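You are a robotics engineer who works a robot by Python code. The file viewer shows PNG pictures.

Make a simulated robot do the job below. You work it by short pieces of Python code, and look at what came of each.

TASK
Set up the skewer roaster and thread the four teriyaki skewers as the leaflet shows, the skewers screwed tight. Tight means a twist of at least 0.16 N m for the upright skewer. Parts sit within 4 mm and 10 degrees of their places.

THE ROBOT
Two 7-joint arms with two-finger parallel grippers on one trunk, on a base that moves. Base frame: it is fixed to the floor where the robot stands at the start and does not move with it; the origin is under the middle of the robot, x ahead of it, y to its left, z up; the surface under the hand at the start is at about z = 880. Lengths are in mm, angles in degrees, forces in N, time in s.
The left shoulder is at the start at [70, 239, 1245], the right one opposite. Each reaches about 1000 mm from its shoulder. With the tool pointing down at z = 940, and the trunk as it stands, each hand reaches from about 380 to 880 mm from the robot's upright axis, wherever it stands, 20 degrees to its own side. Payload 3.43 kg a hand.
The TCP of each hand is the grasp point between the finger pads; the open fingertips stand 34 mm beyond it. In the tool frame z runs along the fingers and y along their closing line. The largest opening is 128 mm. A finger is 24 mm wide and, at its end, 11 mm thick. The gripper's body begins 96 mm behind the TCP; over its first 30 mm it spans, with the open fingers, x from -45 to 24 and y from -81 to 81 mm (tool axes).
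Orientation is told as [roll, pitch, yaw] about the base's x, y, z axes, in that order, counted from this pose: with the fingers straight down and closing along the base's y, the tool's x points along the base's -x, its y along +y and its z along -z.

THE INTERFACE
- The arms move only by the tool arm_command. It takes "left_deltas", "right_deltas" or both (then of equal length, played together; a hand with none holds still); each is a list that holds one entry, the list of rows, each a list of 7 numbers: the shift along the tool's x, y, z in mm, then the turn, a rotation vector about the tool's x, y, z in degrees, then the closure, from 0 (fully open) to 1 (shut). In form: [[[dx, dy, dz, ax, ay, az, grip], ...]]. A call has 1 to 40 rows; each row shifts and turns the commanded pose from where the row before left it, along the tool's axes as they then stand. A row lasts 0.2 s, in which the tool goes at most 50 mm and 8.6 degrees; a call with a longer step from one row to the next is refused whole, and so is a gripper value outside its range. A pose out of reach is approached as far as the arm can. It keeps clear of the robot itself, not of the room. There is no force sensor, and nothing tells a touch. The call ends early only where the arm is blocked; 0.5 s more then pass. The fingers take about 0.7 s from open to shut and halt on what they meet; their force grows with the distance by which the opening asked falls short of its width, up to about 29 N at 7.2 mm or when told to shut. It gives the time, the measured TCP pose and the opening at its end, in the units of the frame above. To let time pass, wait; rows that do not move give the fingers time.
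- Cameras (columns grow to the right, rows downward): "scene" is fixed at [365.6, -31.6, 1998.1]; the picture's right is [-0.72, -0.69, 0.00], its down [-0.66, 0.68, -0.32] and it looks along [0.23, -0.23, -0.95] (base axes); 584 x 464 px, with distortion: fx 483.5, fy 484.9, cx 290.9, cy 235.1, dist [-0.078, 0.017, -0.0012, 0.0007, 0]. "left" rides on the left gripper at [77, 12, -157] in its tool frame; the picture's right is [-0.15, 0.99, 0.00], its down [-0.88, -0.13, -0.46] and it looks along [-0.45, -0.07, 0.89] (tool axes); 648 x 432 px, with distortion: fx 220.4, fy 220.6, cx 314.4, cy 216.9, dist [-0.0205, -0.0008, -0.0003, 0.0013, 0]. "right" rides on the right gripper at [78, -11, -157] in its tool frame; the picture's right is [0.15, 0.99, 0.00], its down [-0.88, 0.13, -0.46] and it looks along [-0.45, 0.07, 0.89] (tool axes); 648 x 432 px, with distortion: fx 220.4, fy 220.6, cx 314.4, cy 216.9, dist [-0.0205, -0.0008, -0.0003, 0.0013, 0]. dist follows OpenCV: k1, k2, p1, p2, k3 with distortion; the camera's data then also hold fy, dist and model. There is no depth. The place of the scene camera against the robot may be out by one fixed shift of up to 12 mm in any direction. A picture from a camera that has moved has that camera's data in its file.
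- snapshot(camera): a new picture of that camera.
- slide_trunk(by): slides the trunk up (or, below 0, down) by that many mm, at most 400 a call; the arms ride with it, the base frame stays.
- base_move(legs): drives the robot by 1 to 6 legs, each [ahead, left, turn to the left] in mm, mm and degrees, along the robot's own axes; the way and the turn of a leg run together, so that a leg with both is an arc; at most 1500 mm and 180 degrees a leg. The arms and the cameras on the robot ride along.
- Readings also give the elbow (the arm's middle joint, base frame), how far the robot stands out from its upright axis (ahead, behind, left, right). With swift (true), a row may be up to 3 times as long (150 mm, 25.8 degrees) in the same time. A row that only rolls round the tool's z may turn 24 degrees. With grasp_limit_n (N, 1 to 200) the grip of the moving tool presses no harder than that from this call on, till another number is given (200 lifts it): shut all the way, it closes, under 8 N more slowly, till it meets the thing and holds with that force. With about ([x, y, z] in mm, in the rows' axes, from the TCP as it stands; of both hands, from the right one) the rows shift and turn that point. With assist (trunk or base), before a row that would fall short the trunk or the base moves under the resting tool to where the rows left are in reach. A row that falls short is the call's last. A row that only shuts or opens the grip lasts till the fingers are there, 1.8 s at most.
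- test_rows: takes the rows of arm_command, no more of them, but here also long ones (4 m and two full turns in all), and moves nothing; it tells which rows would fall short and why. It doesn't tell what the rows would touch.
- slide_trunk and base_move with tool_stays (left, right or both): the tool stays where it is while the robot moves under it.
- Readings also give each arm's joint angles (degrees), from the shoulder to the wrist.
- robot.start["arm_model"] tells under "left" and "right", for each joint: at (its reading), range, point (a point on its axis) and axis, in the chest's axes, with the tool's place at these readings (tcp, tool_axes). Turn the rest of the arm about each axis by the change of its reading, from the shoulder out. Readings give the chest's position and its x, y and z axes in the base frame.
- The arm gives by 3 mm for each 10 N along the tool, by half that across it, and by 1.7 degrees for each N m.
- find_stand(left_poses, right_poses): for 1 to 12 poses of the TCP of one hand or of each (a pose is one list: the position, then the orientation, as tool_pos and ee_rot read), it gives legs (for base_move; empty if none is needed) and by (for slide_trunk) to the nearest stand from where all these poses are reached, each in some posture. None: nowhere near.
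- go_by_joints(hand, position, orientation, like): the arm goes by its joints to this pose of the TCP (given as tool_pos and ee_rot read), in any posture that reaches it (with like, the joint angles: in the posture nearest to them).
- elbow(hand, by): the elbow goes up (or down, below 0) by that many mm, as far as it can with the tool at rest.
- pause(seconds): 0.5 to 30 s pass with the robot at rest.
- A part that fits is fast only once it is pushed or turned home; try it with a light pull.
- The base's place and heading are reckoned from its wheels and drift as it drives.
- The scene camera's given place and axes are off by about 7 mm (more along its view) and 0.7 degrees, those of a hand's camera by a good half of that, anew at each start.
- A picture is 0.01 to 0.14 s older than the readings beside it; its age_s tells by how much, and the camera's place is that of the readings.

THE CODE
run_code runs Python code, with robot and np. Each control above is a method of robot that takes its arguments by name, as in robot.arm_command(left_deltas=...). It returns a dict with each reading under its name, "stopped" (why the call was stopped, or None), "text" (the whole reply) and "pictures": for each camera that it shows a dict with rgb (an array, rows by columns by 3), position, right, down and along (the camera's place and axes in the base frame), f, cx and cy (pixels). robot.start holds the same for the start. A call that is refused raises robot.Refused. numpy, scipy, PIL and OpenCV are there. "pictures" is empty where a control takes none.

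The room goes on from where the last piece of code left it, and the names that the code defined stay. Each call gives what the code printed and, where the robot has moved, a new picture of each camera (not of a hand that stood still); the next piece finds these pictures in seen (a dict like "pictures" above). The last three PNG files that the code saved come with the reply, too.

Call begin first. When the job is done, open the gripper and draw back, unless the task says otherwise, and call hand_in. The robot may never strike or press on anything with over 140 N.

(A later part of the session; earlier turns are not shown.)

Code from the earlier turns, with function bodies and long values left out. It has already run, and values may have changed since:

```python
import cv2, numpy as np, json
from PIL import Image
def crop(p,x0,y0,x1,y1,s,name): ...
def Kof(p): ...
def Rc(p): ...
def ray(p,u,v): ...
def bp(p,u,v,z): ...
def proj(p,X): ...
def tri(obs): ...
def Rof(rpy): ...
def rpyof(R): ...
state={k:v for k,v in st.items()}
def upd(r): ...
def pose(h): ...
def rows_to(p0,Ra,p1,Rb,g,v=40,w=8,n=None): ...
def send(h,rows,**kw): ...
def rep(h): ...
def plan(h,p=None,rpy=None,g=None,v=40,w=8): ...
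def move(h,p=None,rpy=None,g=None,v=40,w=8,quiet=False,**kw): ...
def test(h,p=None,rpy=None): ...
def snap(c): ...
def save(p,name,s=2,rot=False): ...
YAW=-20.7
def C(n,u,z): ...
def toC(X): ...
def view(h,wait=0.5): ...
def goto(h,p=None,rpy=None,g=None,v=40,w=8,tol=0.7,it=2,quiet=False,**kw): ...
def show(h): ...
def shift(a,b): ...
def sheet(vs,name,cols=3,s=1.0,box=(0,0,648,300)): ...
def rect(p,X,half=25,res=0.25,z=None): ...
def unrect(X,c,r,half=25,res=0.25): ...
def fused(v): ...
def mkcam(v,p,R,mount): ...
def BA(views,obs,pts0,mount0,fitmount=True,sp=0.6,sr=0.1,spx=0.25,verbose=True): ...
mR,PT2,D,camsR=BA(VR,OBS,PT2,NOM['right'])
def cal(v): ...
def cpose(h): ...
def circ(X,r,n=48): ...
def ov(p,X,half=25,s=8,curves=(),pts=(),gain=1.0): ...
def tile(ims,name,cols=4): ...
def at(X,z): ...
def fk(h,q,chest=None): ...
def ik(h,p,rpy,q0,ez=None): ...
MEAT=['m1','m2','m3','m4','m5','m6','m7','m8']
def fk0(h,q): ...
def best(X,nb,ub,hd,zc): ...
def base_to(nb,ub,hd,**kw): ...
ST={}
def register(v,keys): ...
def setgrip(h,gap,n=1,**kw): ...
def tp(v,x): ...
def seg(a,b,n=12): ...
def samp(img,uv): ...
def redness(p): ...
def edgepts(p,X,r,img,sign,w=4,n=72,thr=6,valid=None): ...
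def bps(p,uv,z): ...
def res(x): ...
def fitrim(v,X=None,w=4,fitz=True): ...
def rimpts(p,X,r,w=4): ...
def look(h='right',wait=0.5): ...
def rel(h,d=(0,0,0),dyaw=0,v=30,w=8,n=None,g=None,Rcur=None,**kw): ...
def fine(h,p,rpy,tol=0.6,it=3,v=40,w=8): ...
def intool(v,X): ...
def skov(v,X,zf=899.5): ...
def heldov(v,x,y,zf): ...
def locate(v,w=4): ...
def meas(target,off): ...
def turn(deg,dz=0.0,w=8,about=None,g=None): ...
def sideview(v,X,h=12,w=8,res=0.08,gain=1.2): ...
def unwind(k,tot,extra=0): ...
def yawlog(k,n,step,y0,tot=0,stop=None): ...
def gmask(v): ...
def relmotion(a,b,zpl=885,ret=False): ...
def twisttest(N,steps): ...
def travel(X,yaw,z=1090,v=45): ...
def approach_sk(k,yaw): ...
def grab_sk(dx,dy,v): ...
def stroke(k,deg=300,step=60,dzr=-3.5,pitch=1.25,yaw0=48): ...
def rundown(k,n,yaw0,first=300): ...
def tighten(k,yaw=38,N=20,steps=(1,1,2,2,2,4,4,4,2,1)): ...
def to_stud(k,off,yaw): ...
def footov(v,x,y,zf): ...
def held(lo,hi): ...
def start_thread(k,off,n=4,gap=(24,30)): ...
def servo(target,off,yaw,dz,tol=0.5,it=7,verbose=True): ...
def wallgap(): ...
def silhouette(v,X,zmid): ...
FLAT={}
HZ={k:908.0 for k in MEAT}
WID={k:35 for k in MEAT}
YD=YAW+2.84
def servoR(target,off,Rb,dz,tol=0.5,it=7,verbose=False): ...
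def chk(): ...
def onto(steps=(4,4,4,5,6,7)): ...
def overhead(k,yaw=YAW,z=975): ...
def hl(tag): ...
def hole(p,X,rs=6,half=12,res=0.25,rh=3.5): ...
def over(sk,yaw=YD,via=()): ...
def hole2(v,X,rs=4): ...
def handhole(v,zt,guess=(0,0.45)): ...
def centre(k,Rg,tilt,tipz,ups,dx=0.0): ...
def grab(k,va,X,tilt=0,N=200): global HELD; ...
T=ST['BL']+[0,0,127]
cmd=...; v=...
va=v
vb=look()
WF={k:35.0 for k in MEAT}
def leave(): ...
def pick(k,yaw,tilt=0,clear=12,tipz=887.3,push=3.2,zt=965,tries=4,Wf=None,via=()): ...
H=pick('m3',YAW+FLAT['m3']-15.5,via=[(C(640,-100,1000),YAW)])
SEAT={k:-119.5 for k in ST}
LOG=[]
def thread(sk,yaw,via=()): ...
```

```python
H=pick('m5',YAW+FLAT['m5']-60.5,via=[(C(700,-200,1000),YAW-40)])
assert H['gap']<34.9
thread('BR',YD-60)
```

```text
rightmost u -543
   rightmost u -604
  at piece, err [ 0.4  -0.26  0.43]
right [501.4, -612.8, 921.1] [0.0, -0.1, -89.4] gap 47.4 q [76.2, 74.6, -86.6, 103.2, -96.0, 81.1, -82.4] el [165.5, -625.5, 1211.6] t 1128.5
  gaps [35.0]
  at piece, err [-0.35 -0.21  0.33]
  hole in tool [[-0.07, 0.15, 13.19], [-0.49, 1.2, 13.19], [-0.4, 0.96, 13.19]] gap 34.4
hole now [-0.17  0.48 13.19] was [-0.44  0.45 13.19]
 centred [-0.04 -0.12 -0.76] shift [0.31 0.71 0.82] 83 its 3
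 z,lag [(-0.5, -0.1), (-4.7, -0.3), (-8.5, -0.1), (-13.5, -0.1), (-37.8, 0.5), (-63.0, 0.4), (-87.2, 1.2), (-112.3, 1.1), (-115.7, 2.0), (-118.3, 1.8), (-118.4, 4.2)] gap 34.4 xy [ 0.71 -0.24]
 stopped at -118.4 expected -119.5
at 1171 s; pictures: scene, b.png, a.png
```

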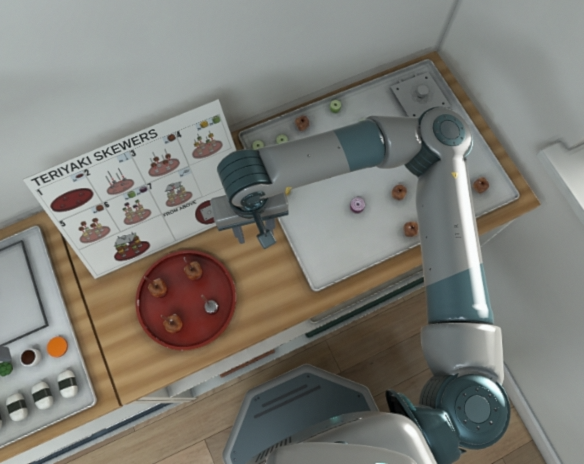

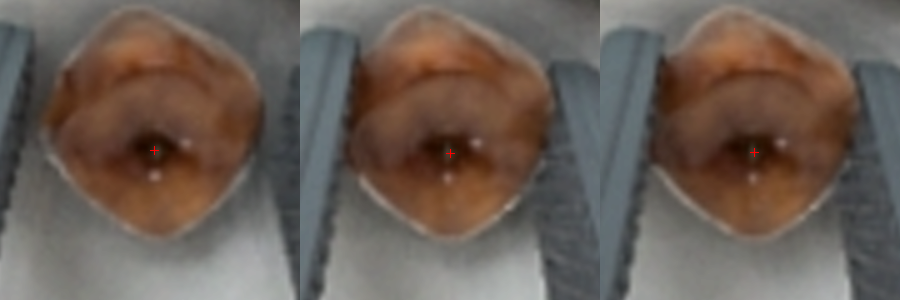

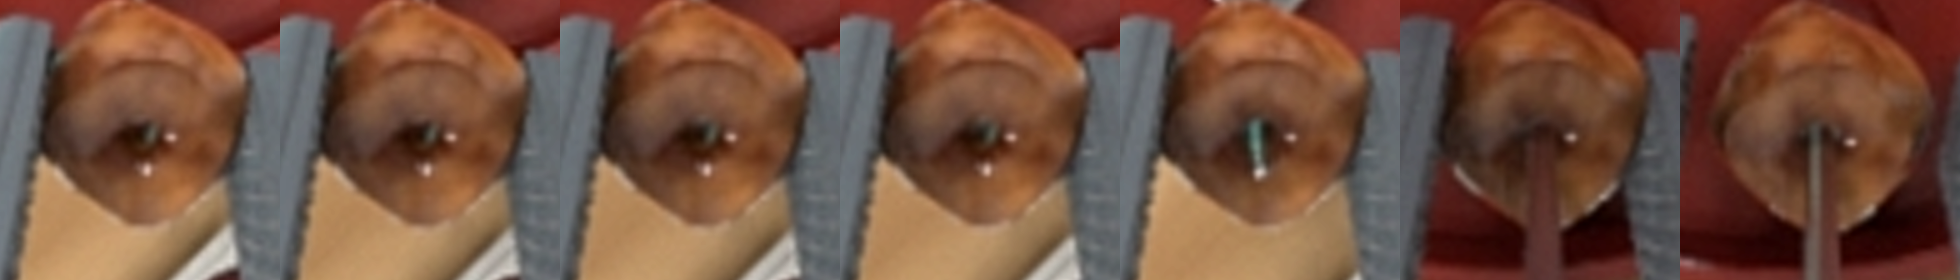

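```python
H=pick('m4',YAW+FLAT['m4']-60.5,via=[(C(700,-200,1000),YAW-20)])
assert H['gap']<34.9
thread('FR',YD-150,via=[(C(680,-150,0),YD-90)])
```

```text
rightmost u -543
   rightmost u -596
  at piece, err [ 0.03 -0.09  0.66]
right [523.5, -560.0, 921.2] [-0.4, 0.3, -41.3] gap 46.8 q [76.1, 70.7, -85.6, 108.2, -97.2, 83.4, -121.6] el [191.1, -622.2, 1203.1] t 1179.1
  gaps [35.2]
  at piece, err [ 0.63 -0.5  -0.42]
  hole in tool [[-0.79, 0.21, 13.72], [-1.07, 0.18, 13.72], [-1.03, 0.3, 13.72]] gap 34.2
   rightmost u -519
hole now [-0.95  0.07 13.72] was [-1.05  0.45 13.72]
 centred [-0.24  0.26 -0.79] shift [ 0.15 -0.36  0.11] 73 its 3
 z,lag [(-0.1, 0.5), (-4.3, 0.3), (-8.3, 0.3), (-13.1, 0.5), (-38.0, 0.6), (-61.9, 1.7), (-86.9, 1.7), (-112.7, 0.9), (-116.2, 1.2), (-116.5, 3.5), (-116.5, 5.9)] gap 34.2 xy [-0.58 -0.36]
 stopped at -116.5 expected -119.5
at 1225 s; pictures: scene, b.png, a.png
```

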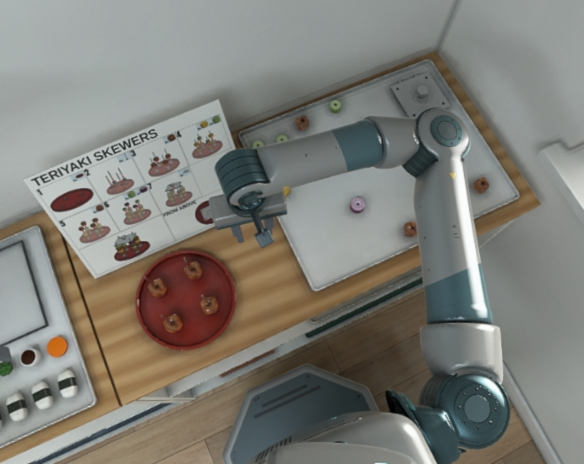

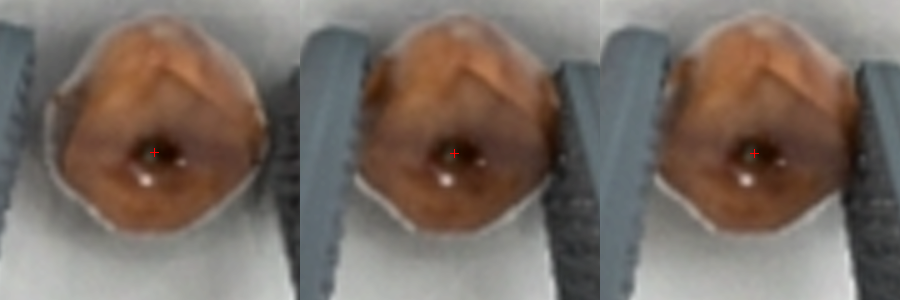

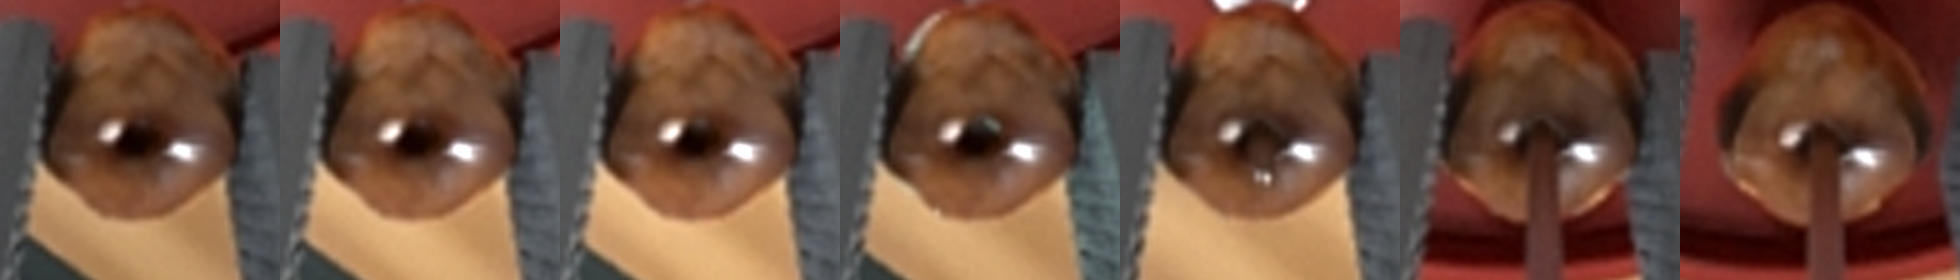

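```python
SIDE=(C(640,95,975),[0,-55,YAW+70])
move('right',C(640,20,1040),[0,-25,YAW+30])
test('right',*SIDE)
r=move('right',*SIDE)
v=look();VSIDE=[v];crop(v,150,0,500,260,4,'a.png');Image.open('a.png').rotate(180).save('a.png')
def stack(v,h0=890,h1=1035):
    s=locate(v)[0] if False else np.zeros(3)
    out=[]
    for k in ST:
        X=at(ST[k],(h0+h1)/2);d=X-v['position'];d[2]=0;d/=np.linalg.norm(d);r=np.array([d[1],-d[0],0]);res=0.18
        A,B=np.meshgrid(np.arange(-28,28,res),np.arange(h1,h0,-res));P=at(X,0)+A.reshape(-1,1)*r+B.reshape(-1,1)*np.array([0,0,1.])
        uv=proj(v,P).astype(np.float32);im=cv2.remap(v['rgb'],uv[:,0].reshape(A.shape),uv[:,1].reshape(A.shape),cv2.INTER_CUBIC)
        im=np.clip(im*1.3,0,255).astype(np.uint8)
        for z in range(int(np.ceil(h0/10)*10),int(h1),10):
            y=int((h1-z)/res);im[min(y,len(im)-1),:25]=(0,255,0);cv2.putText(im,str(z),(27,y+4),0,0.4,(0,255,0),1)
        cv2.putText(im,k,(250,20),0,0.7,(255,255,0),2);out.append(im)
    return out
tile(stack(v,885,960),'b.png')
```

```text
right [606.5, -208.9, 1040.5] [0.2, -24.7, 9.3] gap 48.5 q [84.6, 38.8, -81.1, 140.8, -112.0, 88.4, -109.5] el [420.2, -548.7, 1212.1] t 1226.4
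every row is in reach
right [631.8, -139.0, 974.8] [-0.3, -54.8, 49.2] gap 48.5 q [66.5, 48.4, -87.8, 135.2, -134.5, 38.7, -152.4] el [335.3, -578.2, 1121.1] t 1228.3
at 1229 s; pictures: scene, right, a.png, b.png
```

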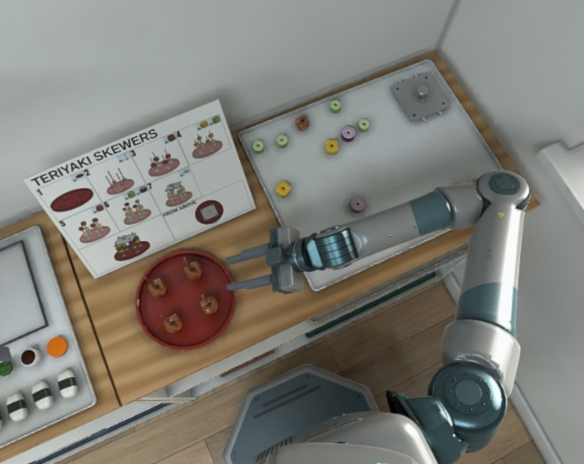

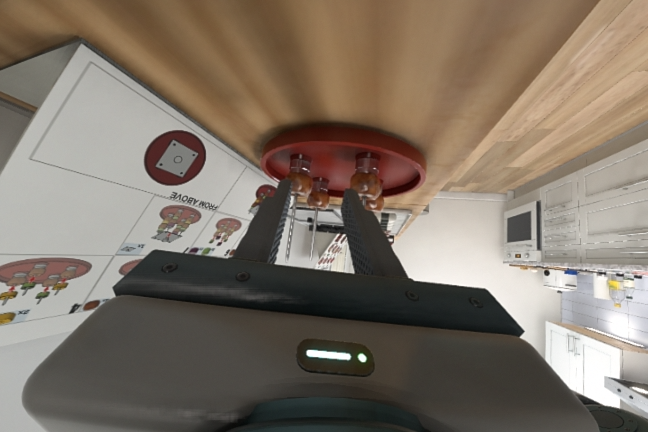

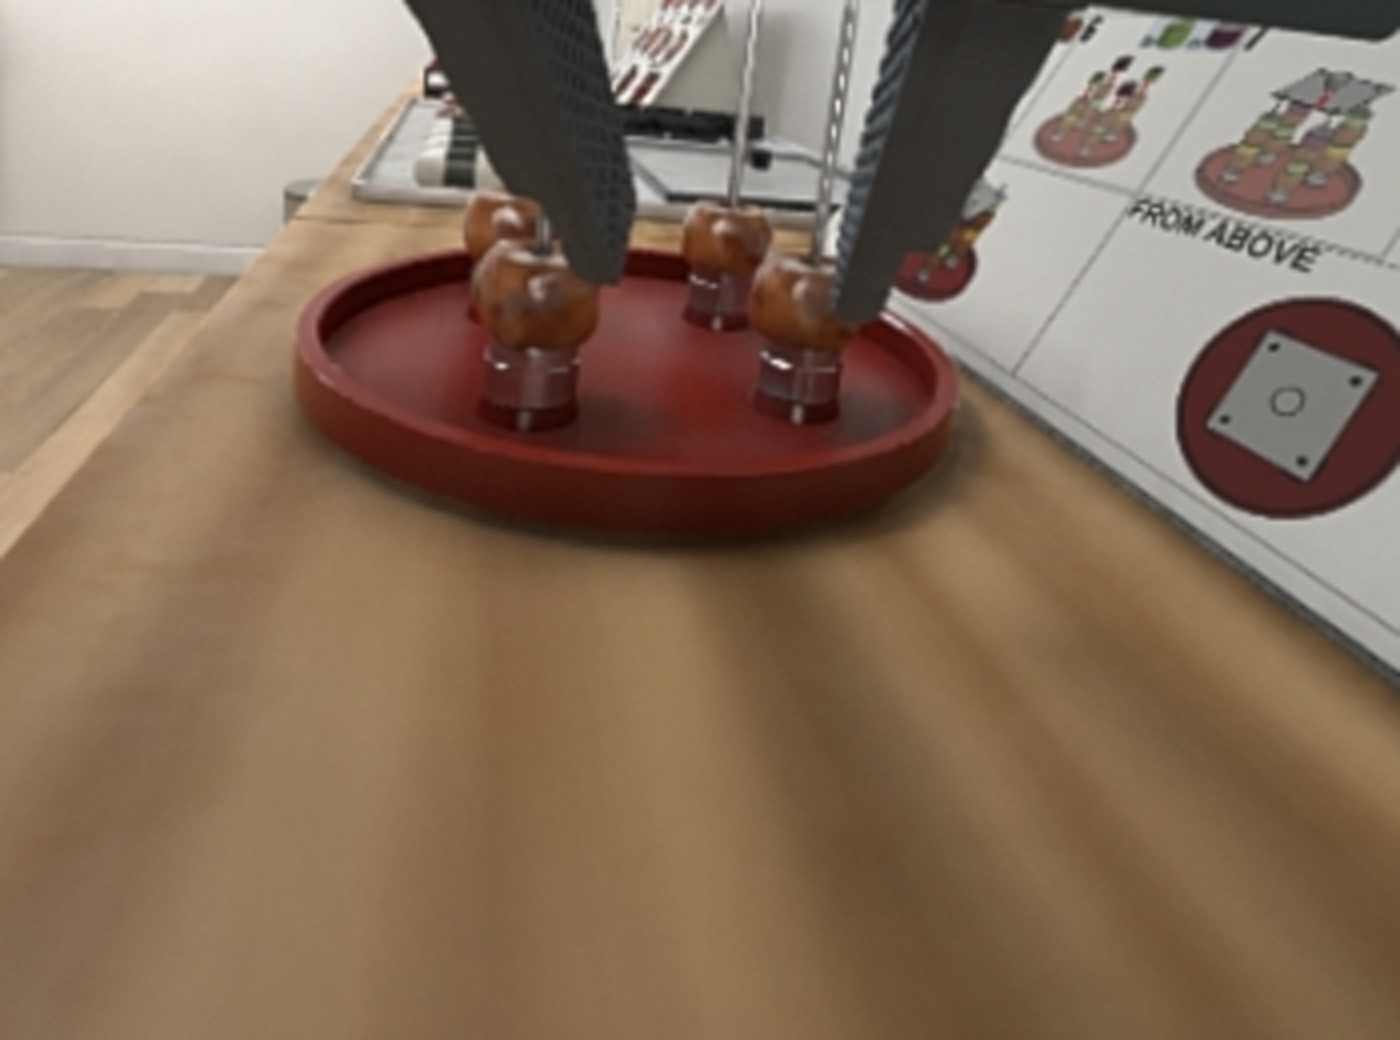

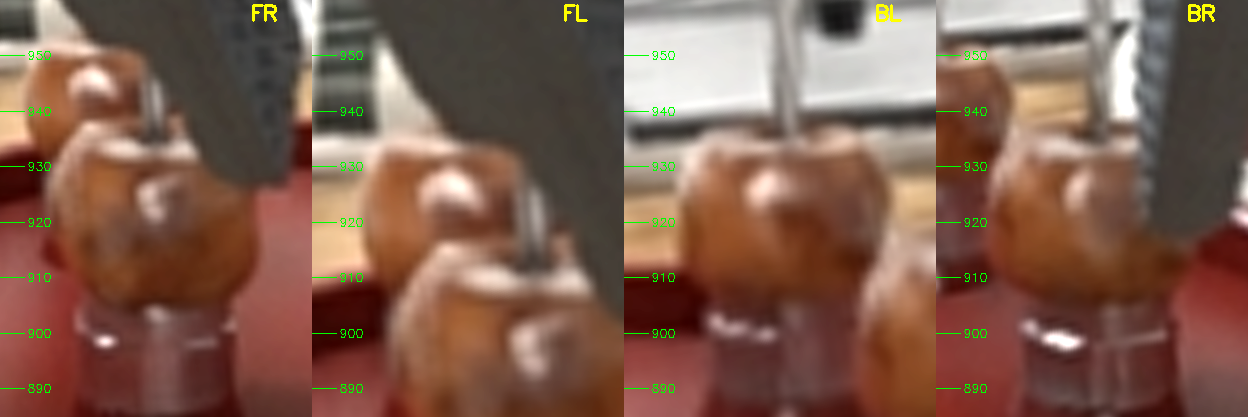

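```python
move('right',C(640,20,1040),[0,-25,YAW+30],quiet=True);move('right',C(680,-20,1040),[0,0,YAW-10],quiet=True)
def probe(k,yaw,offs,tilt=0,tipz=887.3,clear=11,via=(),zt=965):
    g=1-(WID[k]+clear)/128;Rg=Rof([0,-tilt,yaw+offs[0]])
    for W,y in via: move('right',W,[0,-tilt,y],g=g,quiet=True);wallgap()
    move('right',at(PT2[k]+Rg[:,2]*[1,1,0]*(8-34),zt),Rg,g=g,quiet=True)
    centre(k,Rg,tilt,tipz,(30,30,0,0,0));rep('right');out=[]
    for i,a in enumerate(offs):
        if i:
            if tilt: centre(k,Rof([0,-tilt,yaw+a]),tilt,tipz,(0,0))
            else: turn(offs[i-1]-a)
        setgrip('right',0,grasp_limit_n=3);upd(robot.pause(seconds=0.8));out.append(state['right_finger_gap'])
        setgrip('right',WID[k]+clear,grasp_limit_n=200)
    offs=np.array(offs,float);out=np.array(out);print(list(zip(offs.tolist(),out.tolist())))
    best=[]
    for N in (6,8,10,12,16):
        P=360/N;cand=[]
        for a0 in np.arange(-P/2,P/2,0.5):
            th=np.abs((offs-a0+P/2)%P-P/2);m=np.cos(np.radians(P/2-th))/np.cos(np.radians(P/2));W=out@m/(m@m);cand.append((np.std(out-W*m),N,a0,W))
        best.append(min(cand))
    print([tuple(round(float(x),2) for x in b) for b in sorted(best)[:3]]);return min(best)
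b=probe('pine1',YAW+FLAT['pine1']-90,[12,4,-4,-12,-20,-28],via=[(C(780,-90,1000),YAW-50)])
```

```text
rightmost u -445
  at piece, err [0.45 0.19 0.44]
right [730.0, -362.4, 920.9] [0.3, 0.0, -71.9] gap 46.2 q [77.6, 35.5, -83.5, 93.0, -100.5, 89.4, -71.9] el [435.7, -532.1, 1163.0] t 1239.1
[(12.0, 33.6), (4.0, 34.7), (-4.0, 34.6), (-12.0, 34.3), (-20.0, 32.7), (-28.0, 33.2)]
[(0.17, 8.0, 21.5, 32.09), (0.38, 10.0, 15.5, 32.83), (0.54, 12.0, 10.0, 33.18)]
at 1261 s; pictures: scene, right
```

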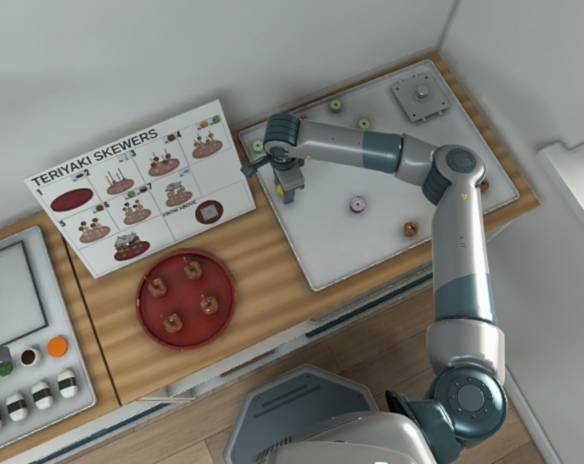

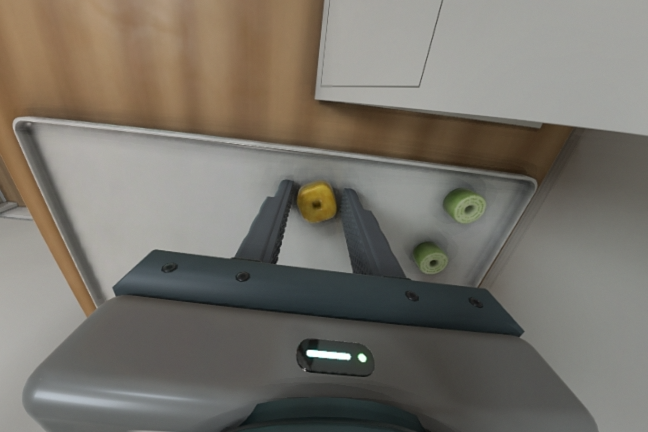

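```python
WF.update(pine1=32.1,pine2=32.1);WID.update(pine1=33,pine2=33)
def pick_here(k,yaw,tilt=0,clear=12,tipz=887.3,push=3.0,tries=4):
    Rg=Rof([0,-tilt,yaw]);g=1-(WID[k]+clear)/128
    setgrip('right',WID[k]+clear)
    centre(k,Rg,tilt,tipz,(0,0,0));Wf=WF.get(k);sg=1 if push>0 else -1;gaps=[]
    for i in range(tries):
        send('right',[[0,sg*abs(push),0,0,0,0,g]])
        setgrip('right',0,grasp_limit_n=4);upd(robot.pause(seconds=0.6));gaps.append(state['right_finger_gap'])
        setgrip('right',WID[k]+clear,grasp_limit_n=200);sg=-sg
        if Wf is not None and gaps[-1]<Wf+0.35: break
    print('  gaps',gaps)
    PT2[k]=at(tp(look(),[0,0.45,0])-Rg[:,2]*(8-34)*[1,1,0],HZ[k])
    va,X=centre(k,Rg,tilt,tipz,(0,0,0))
    return grab(k,va,X,tilt)
for k in SEAT: SEAT[k]=-93.5
H=pick_here('pine1',YAW+FLAT['pine1']-90-23.5)
assert H['gap']<32.1
thread('FL',YD-22.5,via=[(C(720,-70,0),YAW-80)])
```

```text
at piece, err [-0.16 -0.42 -0.04]
  gaps [31.8]
  at piece, err [-0.73 -0.05 -0.33]
  hole in tool [[0.1, -0.25, 17.27], [0.12, -0.5, 17.27], [-0.01, -0.38, 17.27]] gap 31.6
   rightmost u -450
hole now [ 0.43 -0.35 17.27] was [ 0.05  0.45 17.27]
 centred [-0.1  -0.04  0.2 ] shift [-0.85  0.61  0.22] 84 its 2
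 z,lag [(-0.5, 0.7), (-5.2, 0.1), (-9.1, 0.2), (-13.9, 0.4), (-38.6, 0.7), (-63.0, 1.2), (-85.8, 1.9), (-90.6, 1.9), (-92.1, 2.9), (-92.2, 5.2)] gap 31.6 xy [0.15 0.75]
 stopped at -92.2 expected -93.5
at 1305 s; pictures: scene, right, b.png, a.png
```

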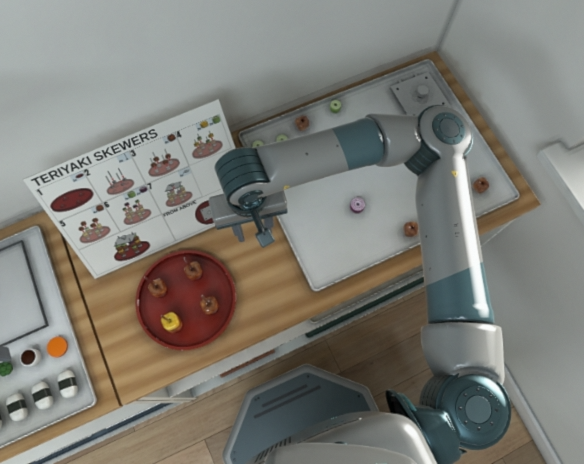

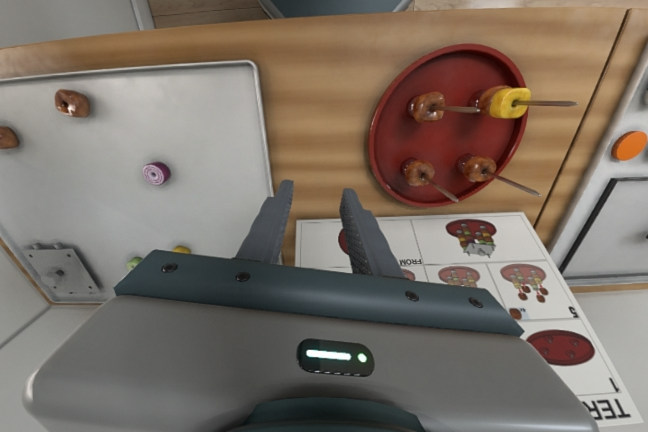

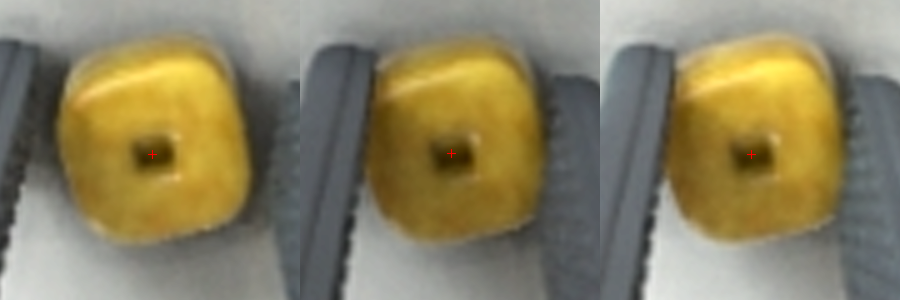

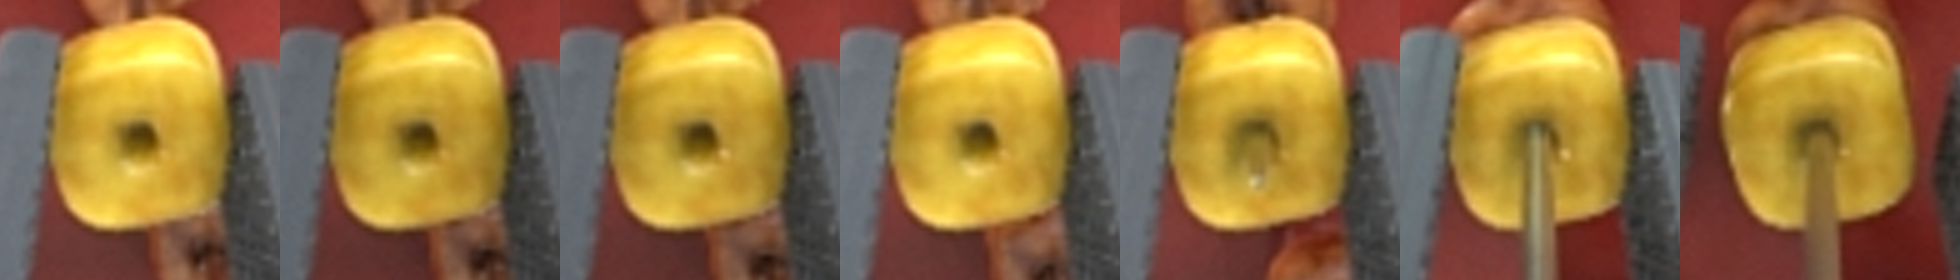

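```python
H=pick('pine2',YAW+FLAT['pine2']-68.5,via=[(C(780,-150,1000),YAW-60)])
assert H['gap']<32.1
thread('BR',YD-67.5,via=[(C(760,-150,0),YAW-80)])
```

```text
rightmost u -484
   rightmost u -472
  at piece, err [ 0.13 -0.33  0.02]
right [728.0, -531.7, 921.7] [0.4, 0.1, -113.7] gap 45.3 q [78.5, 43.3, -83.6, 75.9, -97.9, 85.9, -54.7] el [386.0, -565.6, 1187.6] t 1312.0
  gaps [32.4]
  at piece, err [-0.6   0.44 -0.41]
  hole in tool [[0.34, -0.2, 17.29], [0.45, -0.46, 17.29], [0.7, -0.47, 17.29]] gap 31.6
   rightmost u -490
hole now [ 0.55 -0.67 17.29] was [ 0.58  0.45 17.29]
 centred [-0.16  0.03  0.29] shift [0.21 0.31 1.12] 78 its 1
 z,lag [(-1.5, -0.2), (-4.9, 0.4), (-9.1, 0.2), (-14.3, 0.1), (-39.4, -0.0), (-62.9, 1.4), (-87.3, 0.6), (-91.0, 0.1), (-92.2, 1.5), (-92.2, 3.9)] gap 31.6 xy [ 0.23 -0.05]
 stopped at -92.2 expected -93.5
at 1351 s; pictures: scene, right, b.png, a.png
```

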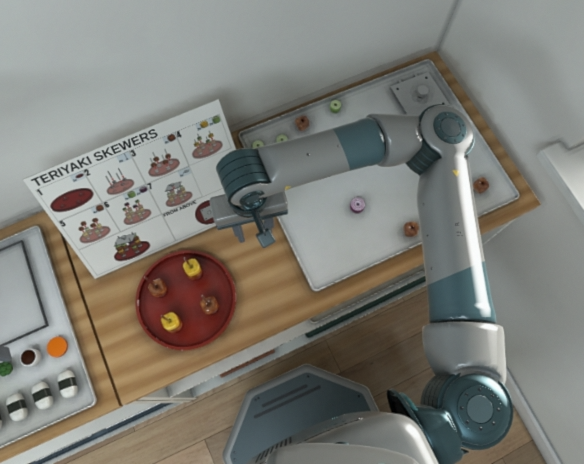

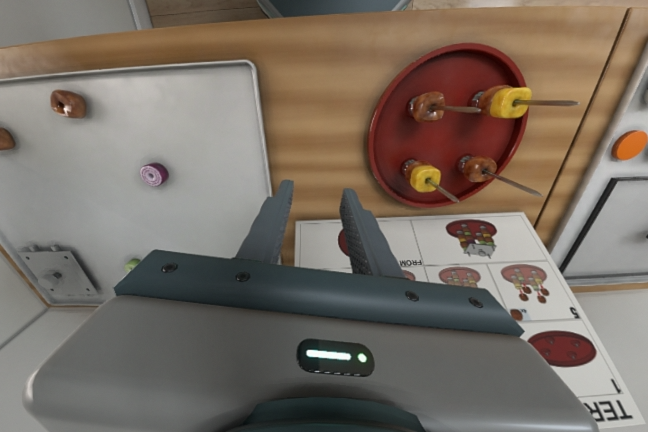

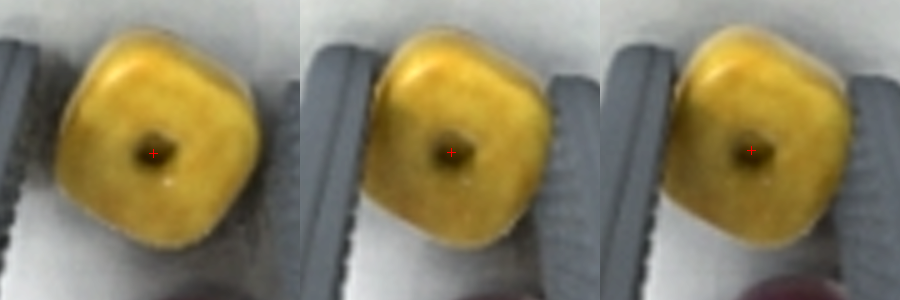

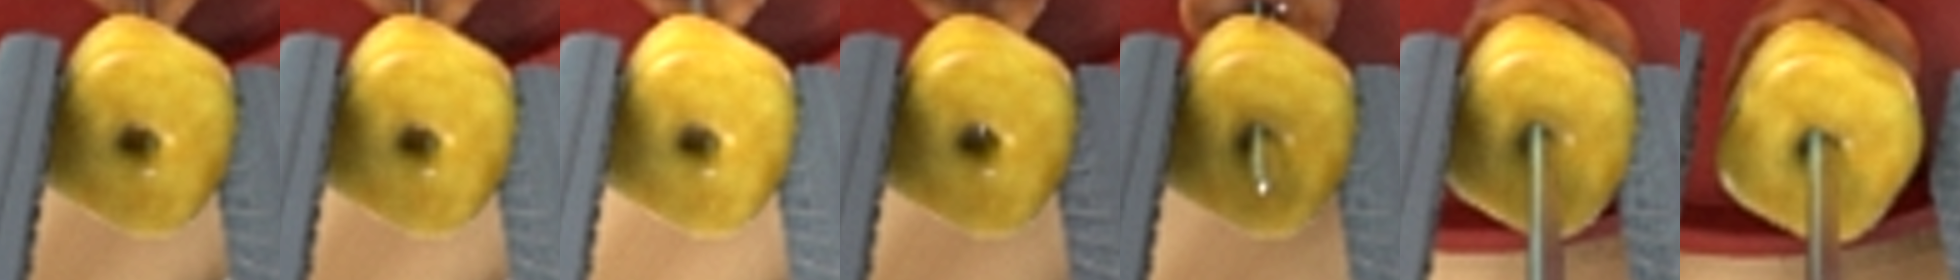

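```python
b=probe('leek4',YAW-90,[18,9,0,-9,-18],via=[(C(790,-220,1000),YAW-60)])
```

```text
rightmost u -517
  at piece, err [-0.46  0.45 -0.25]
right [714.0, -638.7, 921.8] [-0.1, -0.1, -92.7] gap 39.1 q [80.3, 44.8, -84.4, 60.3, -95.6, 85.3, -92.6] el [379.1, -574.1, 1187.7] t 1361.1
[(18.0, 27.8), (9.0, 28.5), (0.0, 28.6), (-9.0, 28.2), (-18.0, 26.8)]
[(0.07, 8.0, -19.5, 26.54), (0.07, 6.0, -27.0, 24.87), (0.33, 10.0, -17.5, 27.25)]
at 1380 s; pictures: scene, right
```

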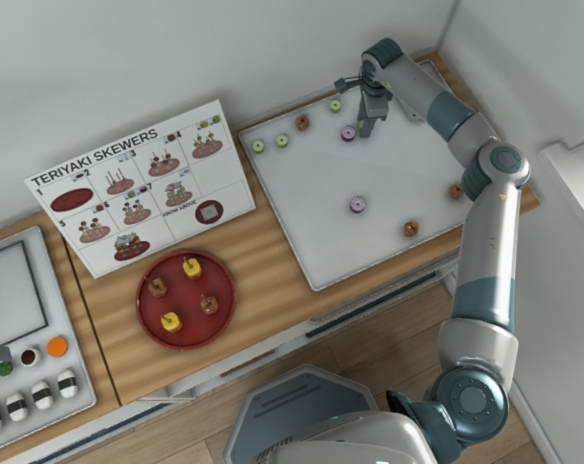

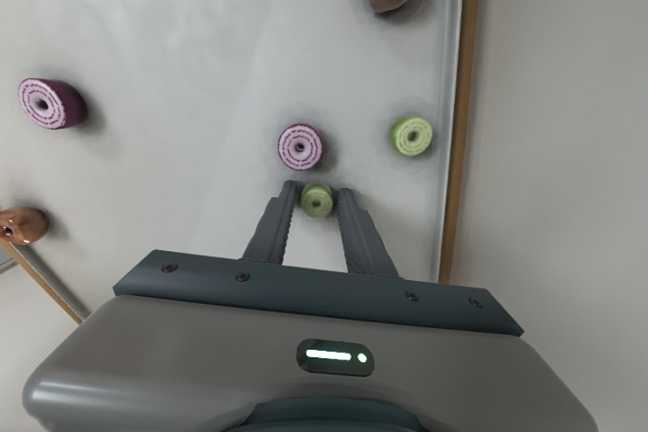

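```python
for k in ('leek1','leek2','leek3','leek4'): WF[k]=26.55;WID[k]=27.5
H=pick_here('leek4',YAW-90-19.5)
assert H['gap']<26.5
thread('BL',YD-67.5,via=[(C(780,-260,0),YAW-90)])
```

```text
at piece, err [-0.62 -0.12 -0.99]
  gaps [26.5]
  at piece, err [-0.62  0.51  0.06]
  hole in tool [[0.1, -0.23, 16.87], [-1.88, -0.24, 16.87], [-1.92, -0.35, 16.87]] gap 26.0
   rightmost u -535
hole now [-0.52 -0.41 16.87] was [-1.9   0.45 16.87]
Traceback (most recent call last):
  File "code92", line 5, in <module>
    thread('BL',YD-67.5,via=[(C(780,-260,0),YAW-90)])
    ~~~~~~^^^^^^^^^^^^^^^^^^^^^^^^^^^^^^^^^^^^^^^^^^^
  File "code84", line 7, in thread
    v,err=over(sk,yaw,via)
          ~~~~^^^^^^^^^^^^
  File "code75", line 25, in over
    if np.linalg.norm(t-H['top'])>1.5: raise RuntimeError('piece shifted')
                                       ^^^^^^^^^^^^^^^^^^^^^^^^^^^^^^^^^^^
RuntimeError: piece shifted
at 1399 s; pictures: scene, right, b.png
```

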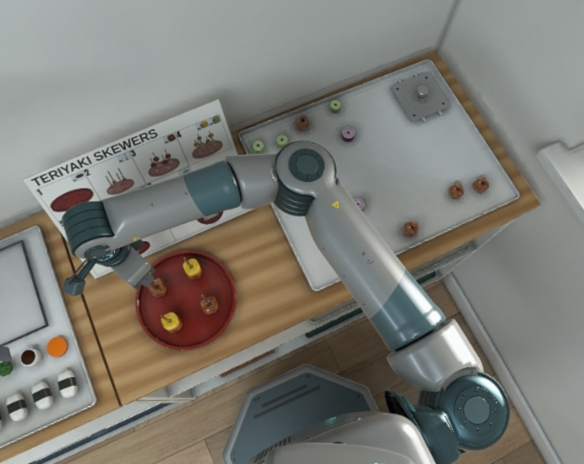

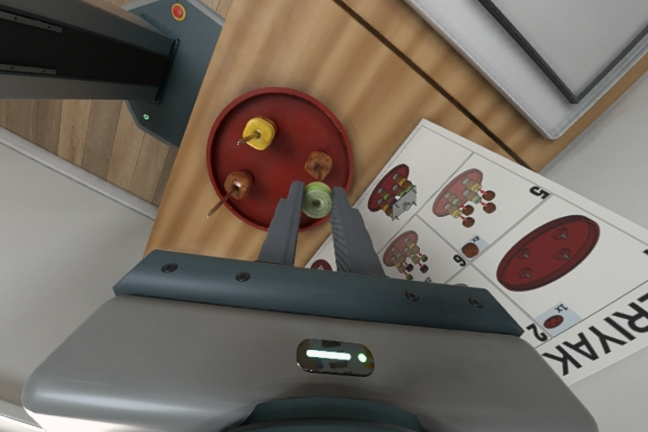

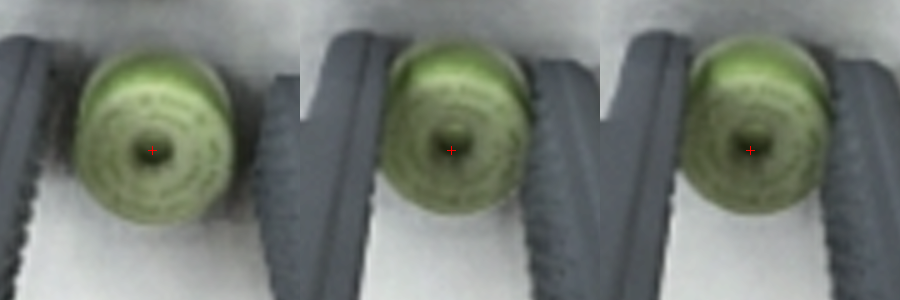

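```python
v=look();print(state['right_finger_gap'])
t,_=handhole(v,H['top'][2],H['top'][:2]);print(t)
def ring(x,t,r): return tp(x,np.c_[circ([t[0],t[1],0],r)[:,:2],np.full(48,t[2])])
tile([ov(x,tp(x,t),25,10,[ring(x,t,13.5),ring(x,t,4)],[],1.4) for x in (H['v'],v)],'a.png')
```

```text
26.0
[-0.52 -0.41 16.87]
at 1399 s; pictures: scene, a.png
```

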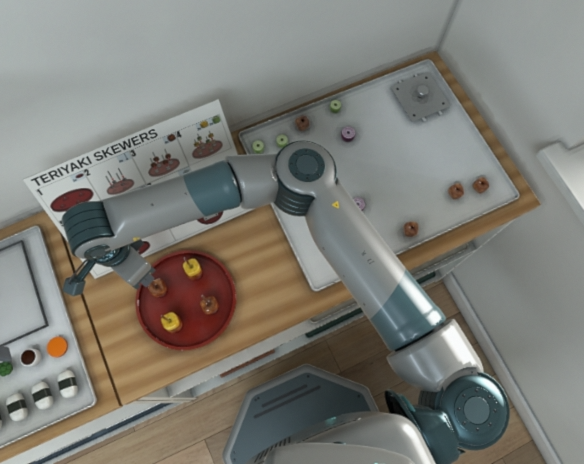

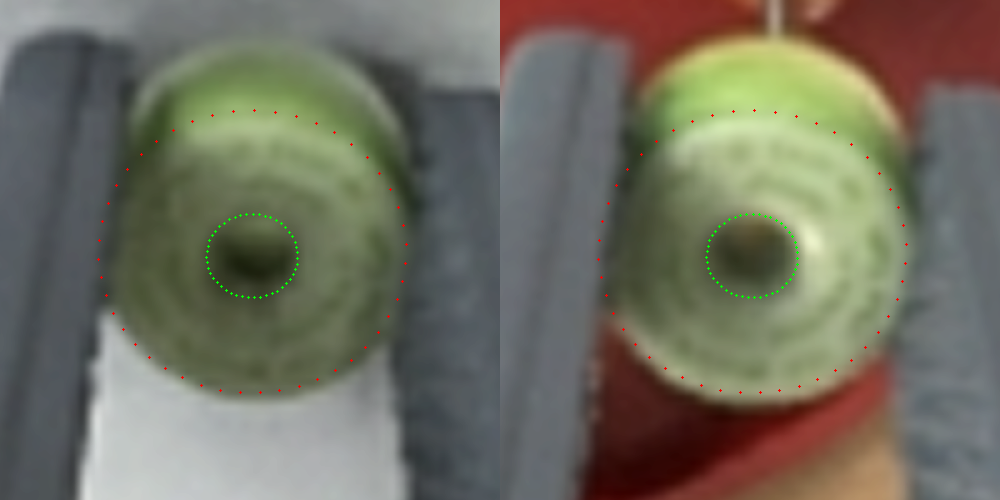

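```python
def over(sk,yaw=YD,via=()):
    H=HELD;Rb=Rof([0,-H['tilt'],yaw]);H['Rb']=Rb;H['sk']=sk
    H['off']=H['top']+H['axis']*H['h']
    p,R=pose('right');rel('right',[0,0,960-p[2]],v=8);chk()
    for W,y in via: move('right',at(W,960),[0,-H['tilt'],y],v=25,quiet=True);chk();wallgap()
    move('right',C(680,30,960),Rb,v=25,quiet=True);chk()
    tgt=ST[sk]+[0,0,127+14]-Rb@H['off']
    move('right',at(C(670,60,0),tgt[2]),Rb,v=20,quiet=True);chk()
    move('right',tgt,Rb,v=22,quiet=True);chk()
    v=look();t,sc=handhole(v,H['top'][2],H['top'][:2]);print(' hole now',t,'was',H['top'],'gap',state['right_finger_gap'])
    if abs(t[0]-H['top'][0])>2.0 or abs(state['right_finger_gap']-H['gap'])>0.7: raise RuntimeError('piece shifted')
    H['top'][0]=(H['top'][0]+t[0])/2;H['off']=H['top']+H['axis']*H['h']
def push(sk):
    H=HELD
    v,err=servoR(ST[sk]+[0,0,127],H['off'],H['Rb'],4)
    if np.linalg.norm(err[:2])>0.9: raise RuntimeError('not centred')
    T=ST[sk]+[0,0,127];v,d,s=meas(T,H['off']);cmd=d[2];ims=[];seat=SEAT[sk];log=[]
    def step(dz,vv):
        nonlocal cmd,v,d
        rel('right',[0,0,-dz],v=vv);cmd-=dz;chk()
        v,d,s=meas(T,H['off']);log.append((round(float(d[2]),1),round(float(d[2]-cmd),1)));return d[2]-cmd
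    for dz in (5,4,4,5):
        lag=step(dz,5);ims.append(ov(v,tp(v,H['top']),28,5,[],[],1.4))
        if lag>4.2: tile(ims,'a.png',7);print(log);raise RuntimeError('resists at entry')
    while d[2]-seat>10:
        lag=step(min(25,d[2]-seat-7),9)
        if len(ims)<5: ims.append(ov(v,tp(v,H['top']),28,5,[],[],1.4))
        if lag>7: tile(ims,'a.png',7);print(log);raise RuntimeError('resists on the way')
    lag0=lag
    for i in range(9):
        lag=step(2.5 if i else max(2.5,d[2]-seat-3),4)
        if lag-lag0>3.0 and log[-2][0]-log[-1][0]<0.9: break
    print(' z,lag',log,'gap',state['right_finger_gap'],'xy',toC(d)[:2]);zs=d[2]
    ims.append(ov(v,tp(v,H['top']),28,5,[],[],1.4))
    rel('right',[0,0,lag-1.5]);setgrip('right',WID[H['k']]+13);vb=look();ims.append(ov(vb,tp(vb,H['top']),28,5,[],[],1.4))
    tile(ims,'a.png',7)
    print(' stopped at',round(zs,1),'expected',seat);LOG.append((sk,H['k'],zs))
    SEAT[sk]=seat+(26 if H['k'] in MEAT else 20)
    leave()
def thread(sk,yaw,via=()):
    HELD['top'][1]=0.2;over(sk,yaw,via);push(sk)
H['top']=np.array([-1.0,0.2,H['top'][2]]);H['off']=H['top']+H['axis']*H['h']
push('BL')
```

```text
centred [ 0.14 -0.15 -0.68] shift [-0.38  1.13  1.26] 91 its 1
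 z,lag [(-0.4, -0.1), (-4.6, -0.3), (-8.6, -0.3), (-12.8, 0.5), (-38.0, 0.3), (-63.0, 0.3), (-85.6, 1.2), (-90.7, 1.0), (-91.7, 2.5), (-91.6, 5.1)] gap 26.0 xy [ 0.15 -0.08]
 stopped at -91.6 expected -93.5
at 1420 s; pictures: scene, right, a.png
```

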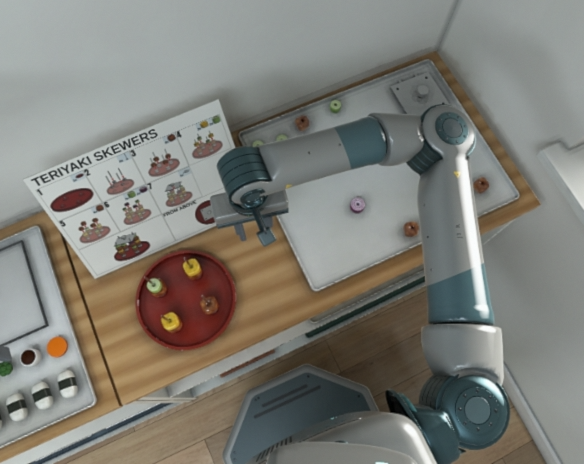

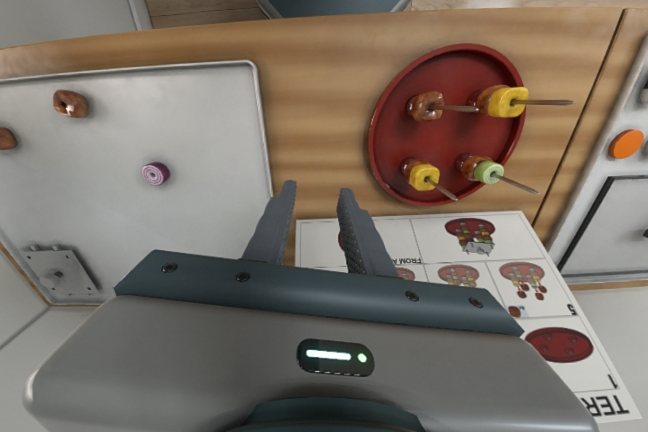

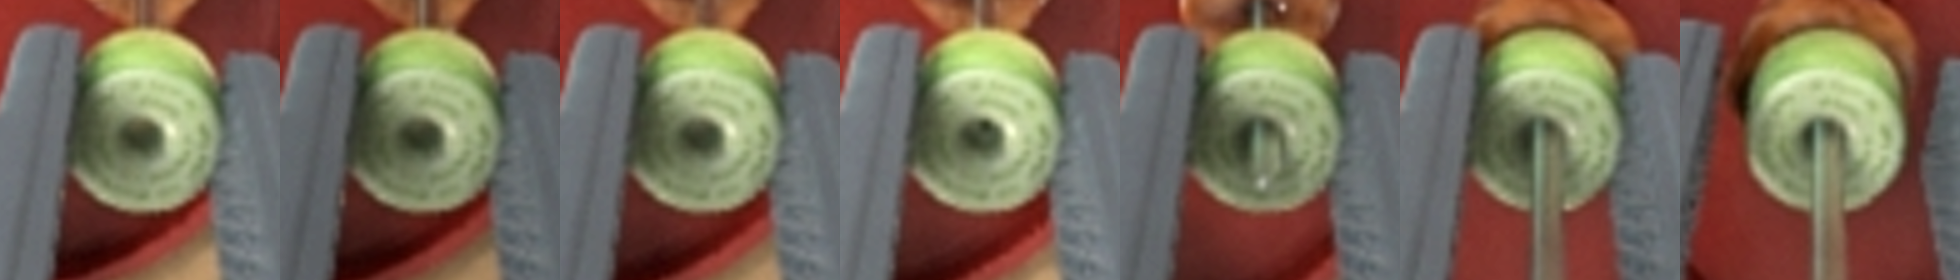

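```python
def fitflat(k,yaw,offs,**kw):
    b=probe(k,yaw,offs,**kw);return b
_probe_src=None
def probe(k,yaw,offs,tilt=0,tipz=887.3,clear=11,via=(),zt=965):
    g=1-(WID[k]+clear)/128;Rg=Rof([0,-tilt,yaw+offs[0]])
    for W,y in via: move('right',W,[0,-tilt,y],g=g,quiet=True);wallgap()
    r=move('right',at(PT2[k]+Rg[:,2]*[1,1,0]*(8-34),zt),Rg,g=g,quiet=True,v=30)
    if r['stopped']: raise RuntimeError('stopped')
    centre(k,Rg,tilt,tipz,(30,30,0,0,0));rep('right');out=[]
    for i,a in enumerate(offs):
        if i:
            if tilt: centre(k,Rof([0,-tilt,yaw+a]),tilt,tipz,(0,0))
            else: turn(offs[i-1]-a)
        setgrip('right',0,grasp_limit_n=3);upd(robot.pause(seconds=0.8));out.append(state['right_finger_gap'])
        setgrip('right',WID[k]+clear,grasp_limit_n=200)
    offs=np.array(offs,float);out=np.array(out);print(list(zip(offs.tolist(),out.tolist())))
    cand=[];mid=offs.mean()
    for a0 in np.arange(mid-22.5,mid+22.5,0.5):
        th=np.abs((offs-a0+22.5)%45-22.5);m=np.cos(np.radians(22.5-th))/np.cos(np.radians(22.5));W=WF.get(k,out@m/(m@m));cand.append((np.sqrt(np.mean((out-W*m)**2)),a0,W))
    b=min(cand);print('  fit',np.round(b,2));return b
b=probe('leek2',YAW,[9,-2,-13,-24],via=[(C(800,-130,1000),YAW)])
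H=pick_here('leek2',YAW+b[1],push=-3.0)
assert H['gap']<26.5
thread('FR',YD-22.5,via=[(C(780,-130,0),YAW-20)])
```

```text
rightmost u -464
  at piece, err [-0.11  0.46  0.9 ]
right [829.4, -455.2, 920.5] [0.4, 0.1, -12.1] gap 38.5 q [81.5, 26.2, -85.7, 57.9, -96.4, 86.2, -157.0] el [487.1, -485.3, 1183.6] t 1428.6
[(9.0, 27.5), (-2.0, 27.2), (-13.0, 28.2), (-24.0, 28.8)]
  fit [ 0.19  2.   26.55]
  at piece, err [ 0.6  -0.31 -0.19]
  gaps [26.9]
  at piece, err [0.25 0.5  0.59]
  hole in tool [[-0.24, 0.93, 16.33], [-0.11, 0.68, 16.33], [-0.12, 0.81, 16.33]] gap 26.0
   rightmost u -470
 hole now [-0.75 -0.1  16.33] was [-0.11  0.2  16.33] gap 26.0
 centred [-0.01 -0.27  0.15] shift [-1.34 -0.37  0.58] 83 its 4
 z,lag [(-0.1, 0.8), (-4.0, 0.9), (-8.2, 0.7), (-13.4, 0.5), (-38.0, 0.9), (-63.3, 0.6), (-85.2, 1.9), (-90.0, 2.4), (-91.8, 3.1), (-91.6, 5.8)] gap 26.0 xy [ 0.09 -0.12]
 stopped at -91.6 expected -93.5
at 1485 s; pictures: scene, b.png, a.png
```

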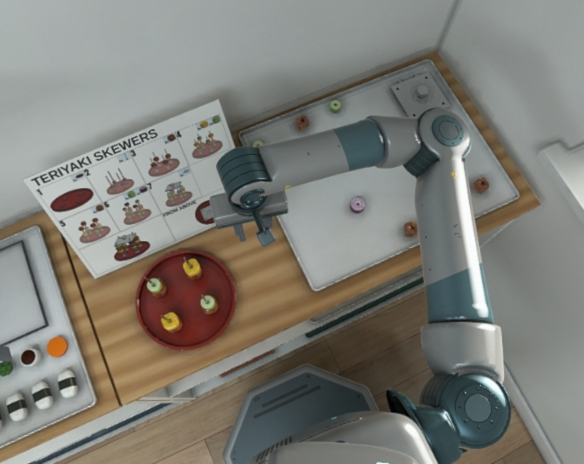

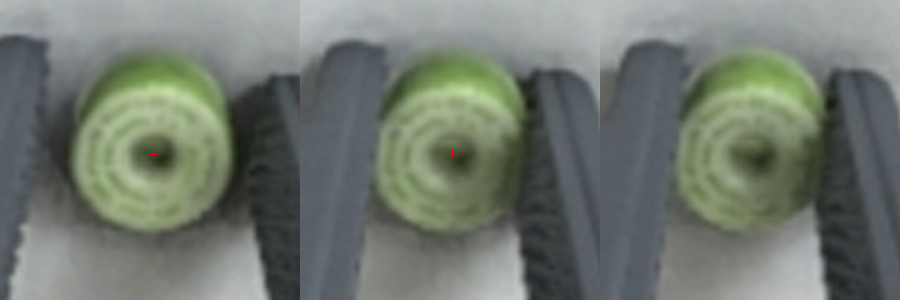

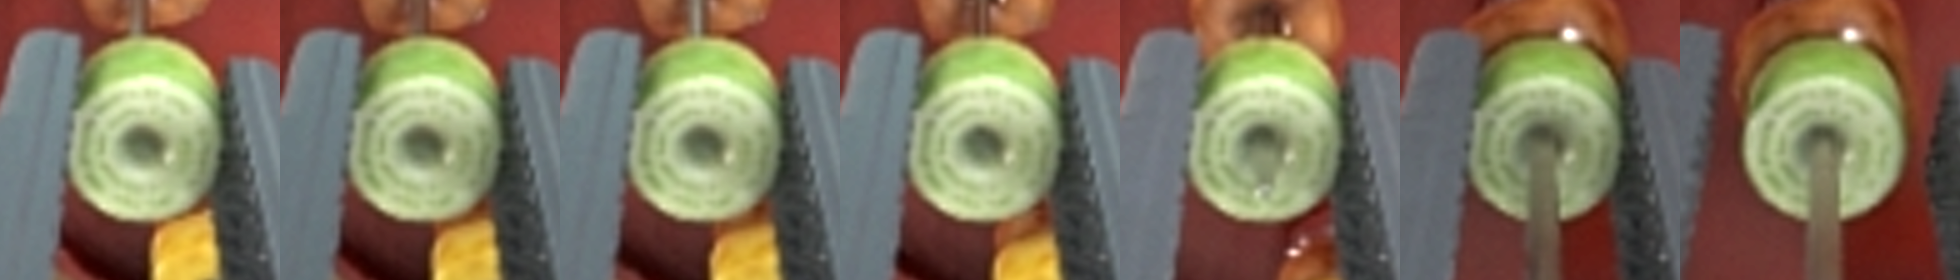

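```python
for k in SEAT: SEAT[k]=-72.5
H=pick('m1',YAW+FLAT['m1']-15.5,tilt=10,via=[(C(820,-190,1000),YAW-10)])
assert H['gap']<34.9
thread('BL',YD-110,via=[(C(780,-170,0),YAW-50)])
```

```text
rightmost u -504
   rightmost u -409
  at piece, err [-0.18  0.54  0.11]
right [827.2, -527.4, 923.5] [0.0, -10.0, -32.8] gap 47.0 q [80.0, 33.1, -83.5, 62.7, -104.6, 79.3, -137.9] el [449.7, -519.8, 1180.8] t 1493.8
  gaps [35.2]
  at piece, err [-0.2  -0.09  0.45]
  hole in tool [[-1.72, 0.3, 14.89], [-1.71, 0.94, 14.89], [-1.6, 0.91, 14.89]] gap 34.3
   rightmost u -488
 hole now [-1.8   0.12 14.89] was [-1.65  0.2  14.89] gap 34.3
 centred [-0.35  0.26  0.38] shift [-0.    1.17  0.45] 65 its 7
 z,lag [(-0.5, 0.9), (-4.9, 0.5), (-8.4, 1.1), (-14.8, -0.4), (-39.6, -0.1), (-64.7, -0.2), (-68.9, 0.4), (-72.2, -0.4), (-72.0, 2.2), (-72.1, 4.7)] gap 34.3 xy [ 0.29 -0.37]
 stopped at -72.1 expected -72.5
at 1540 s; pictures: scene, right, b.png, a.png
```

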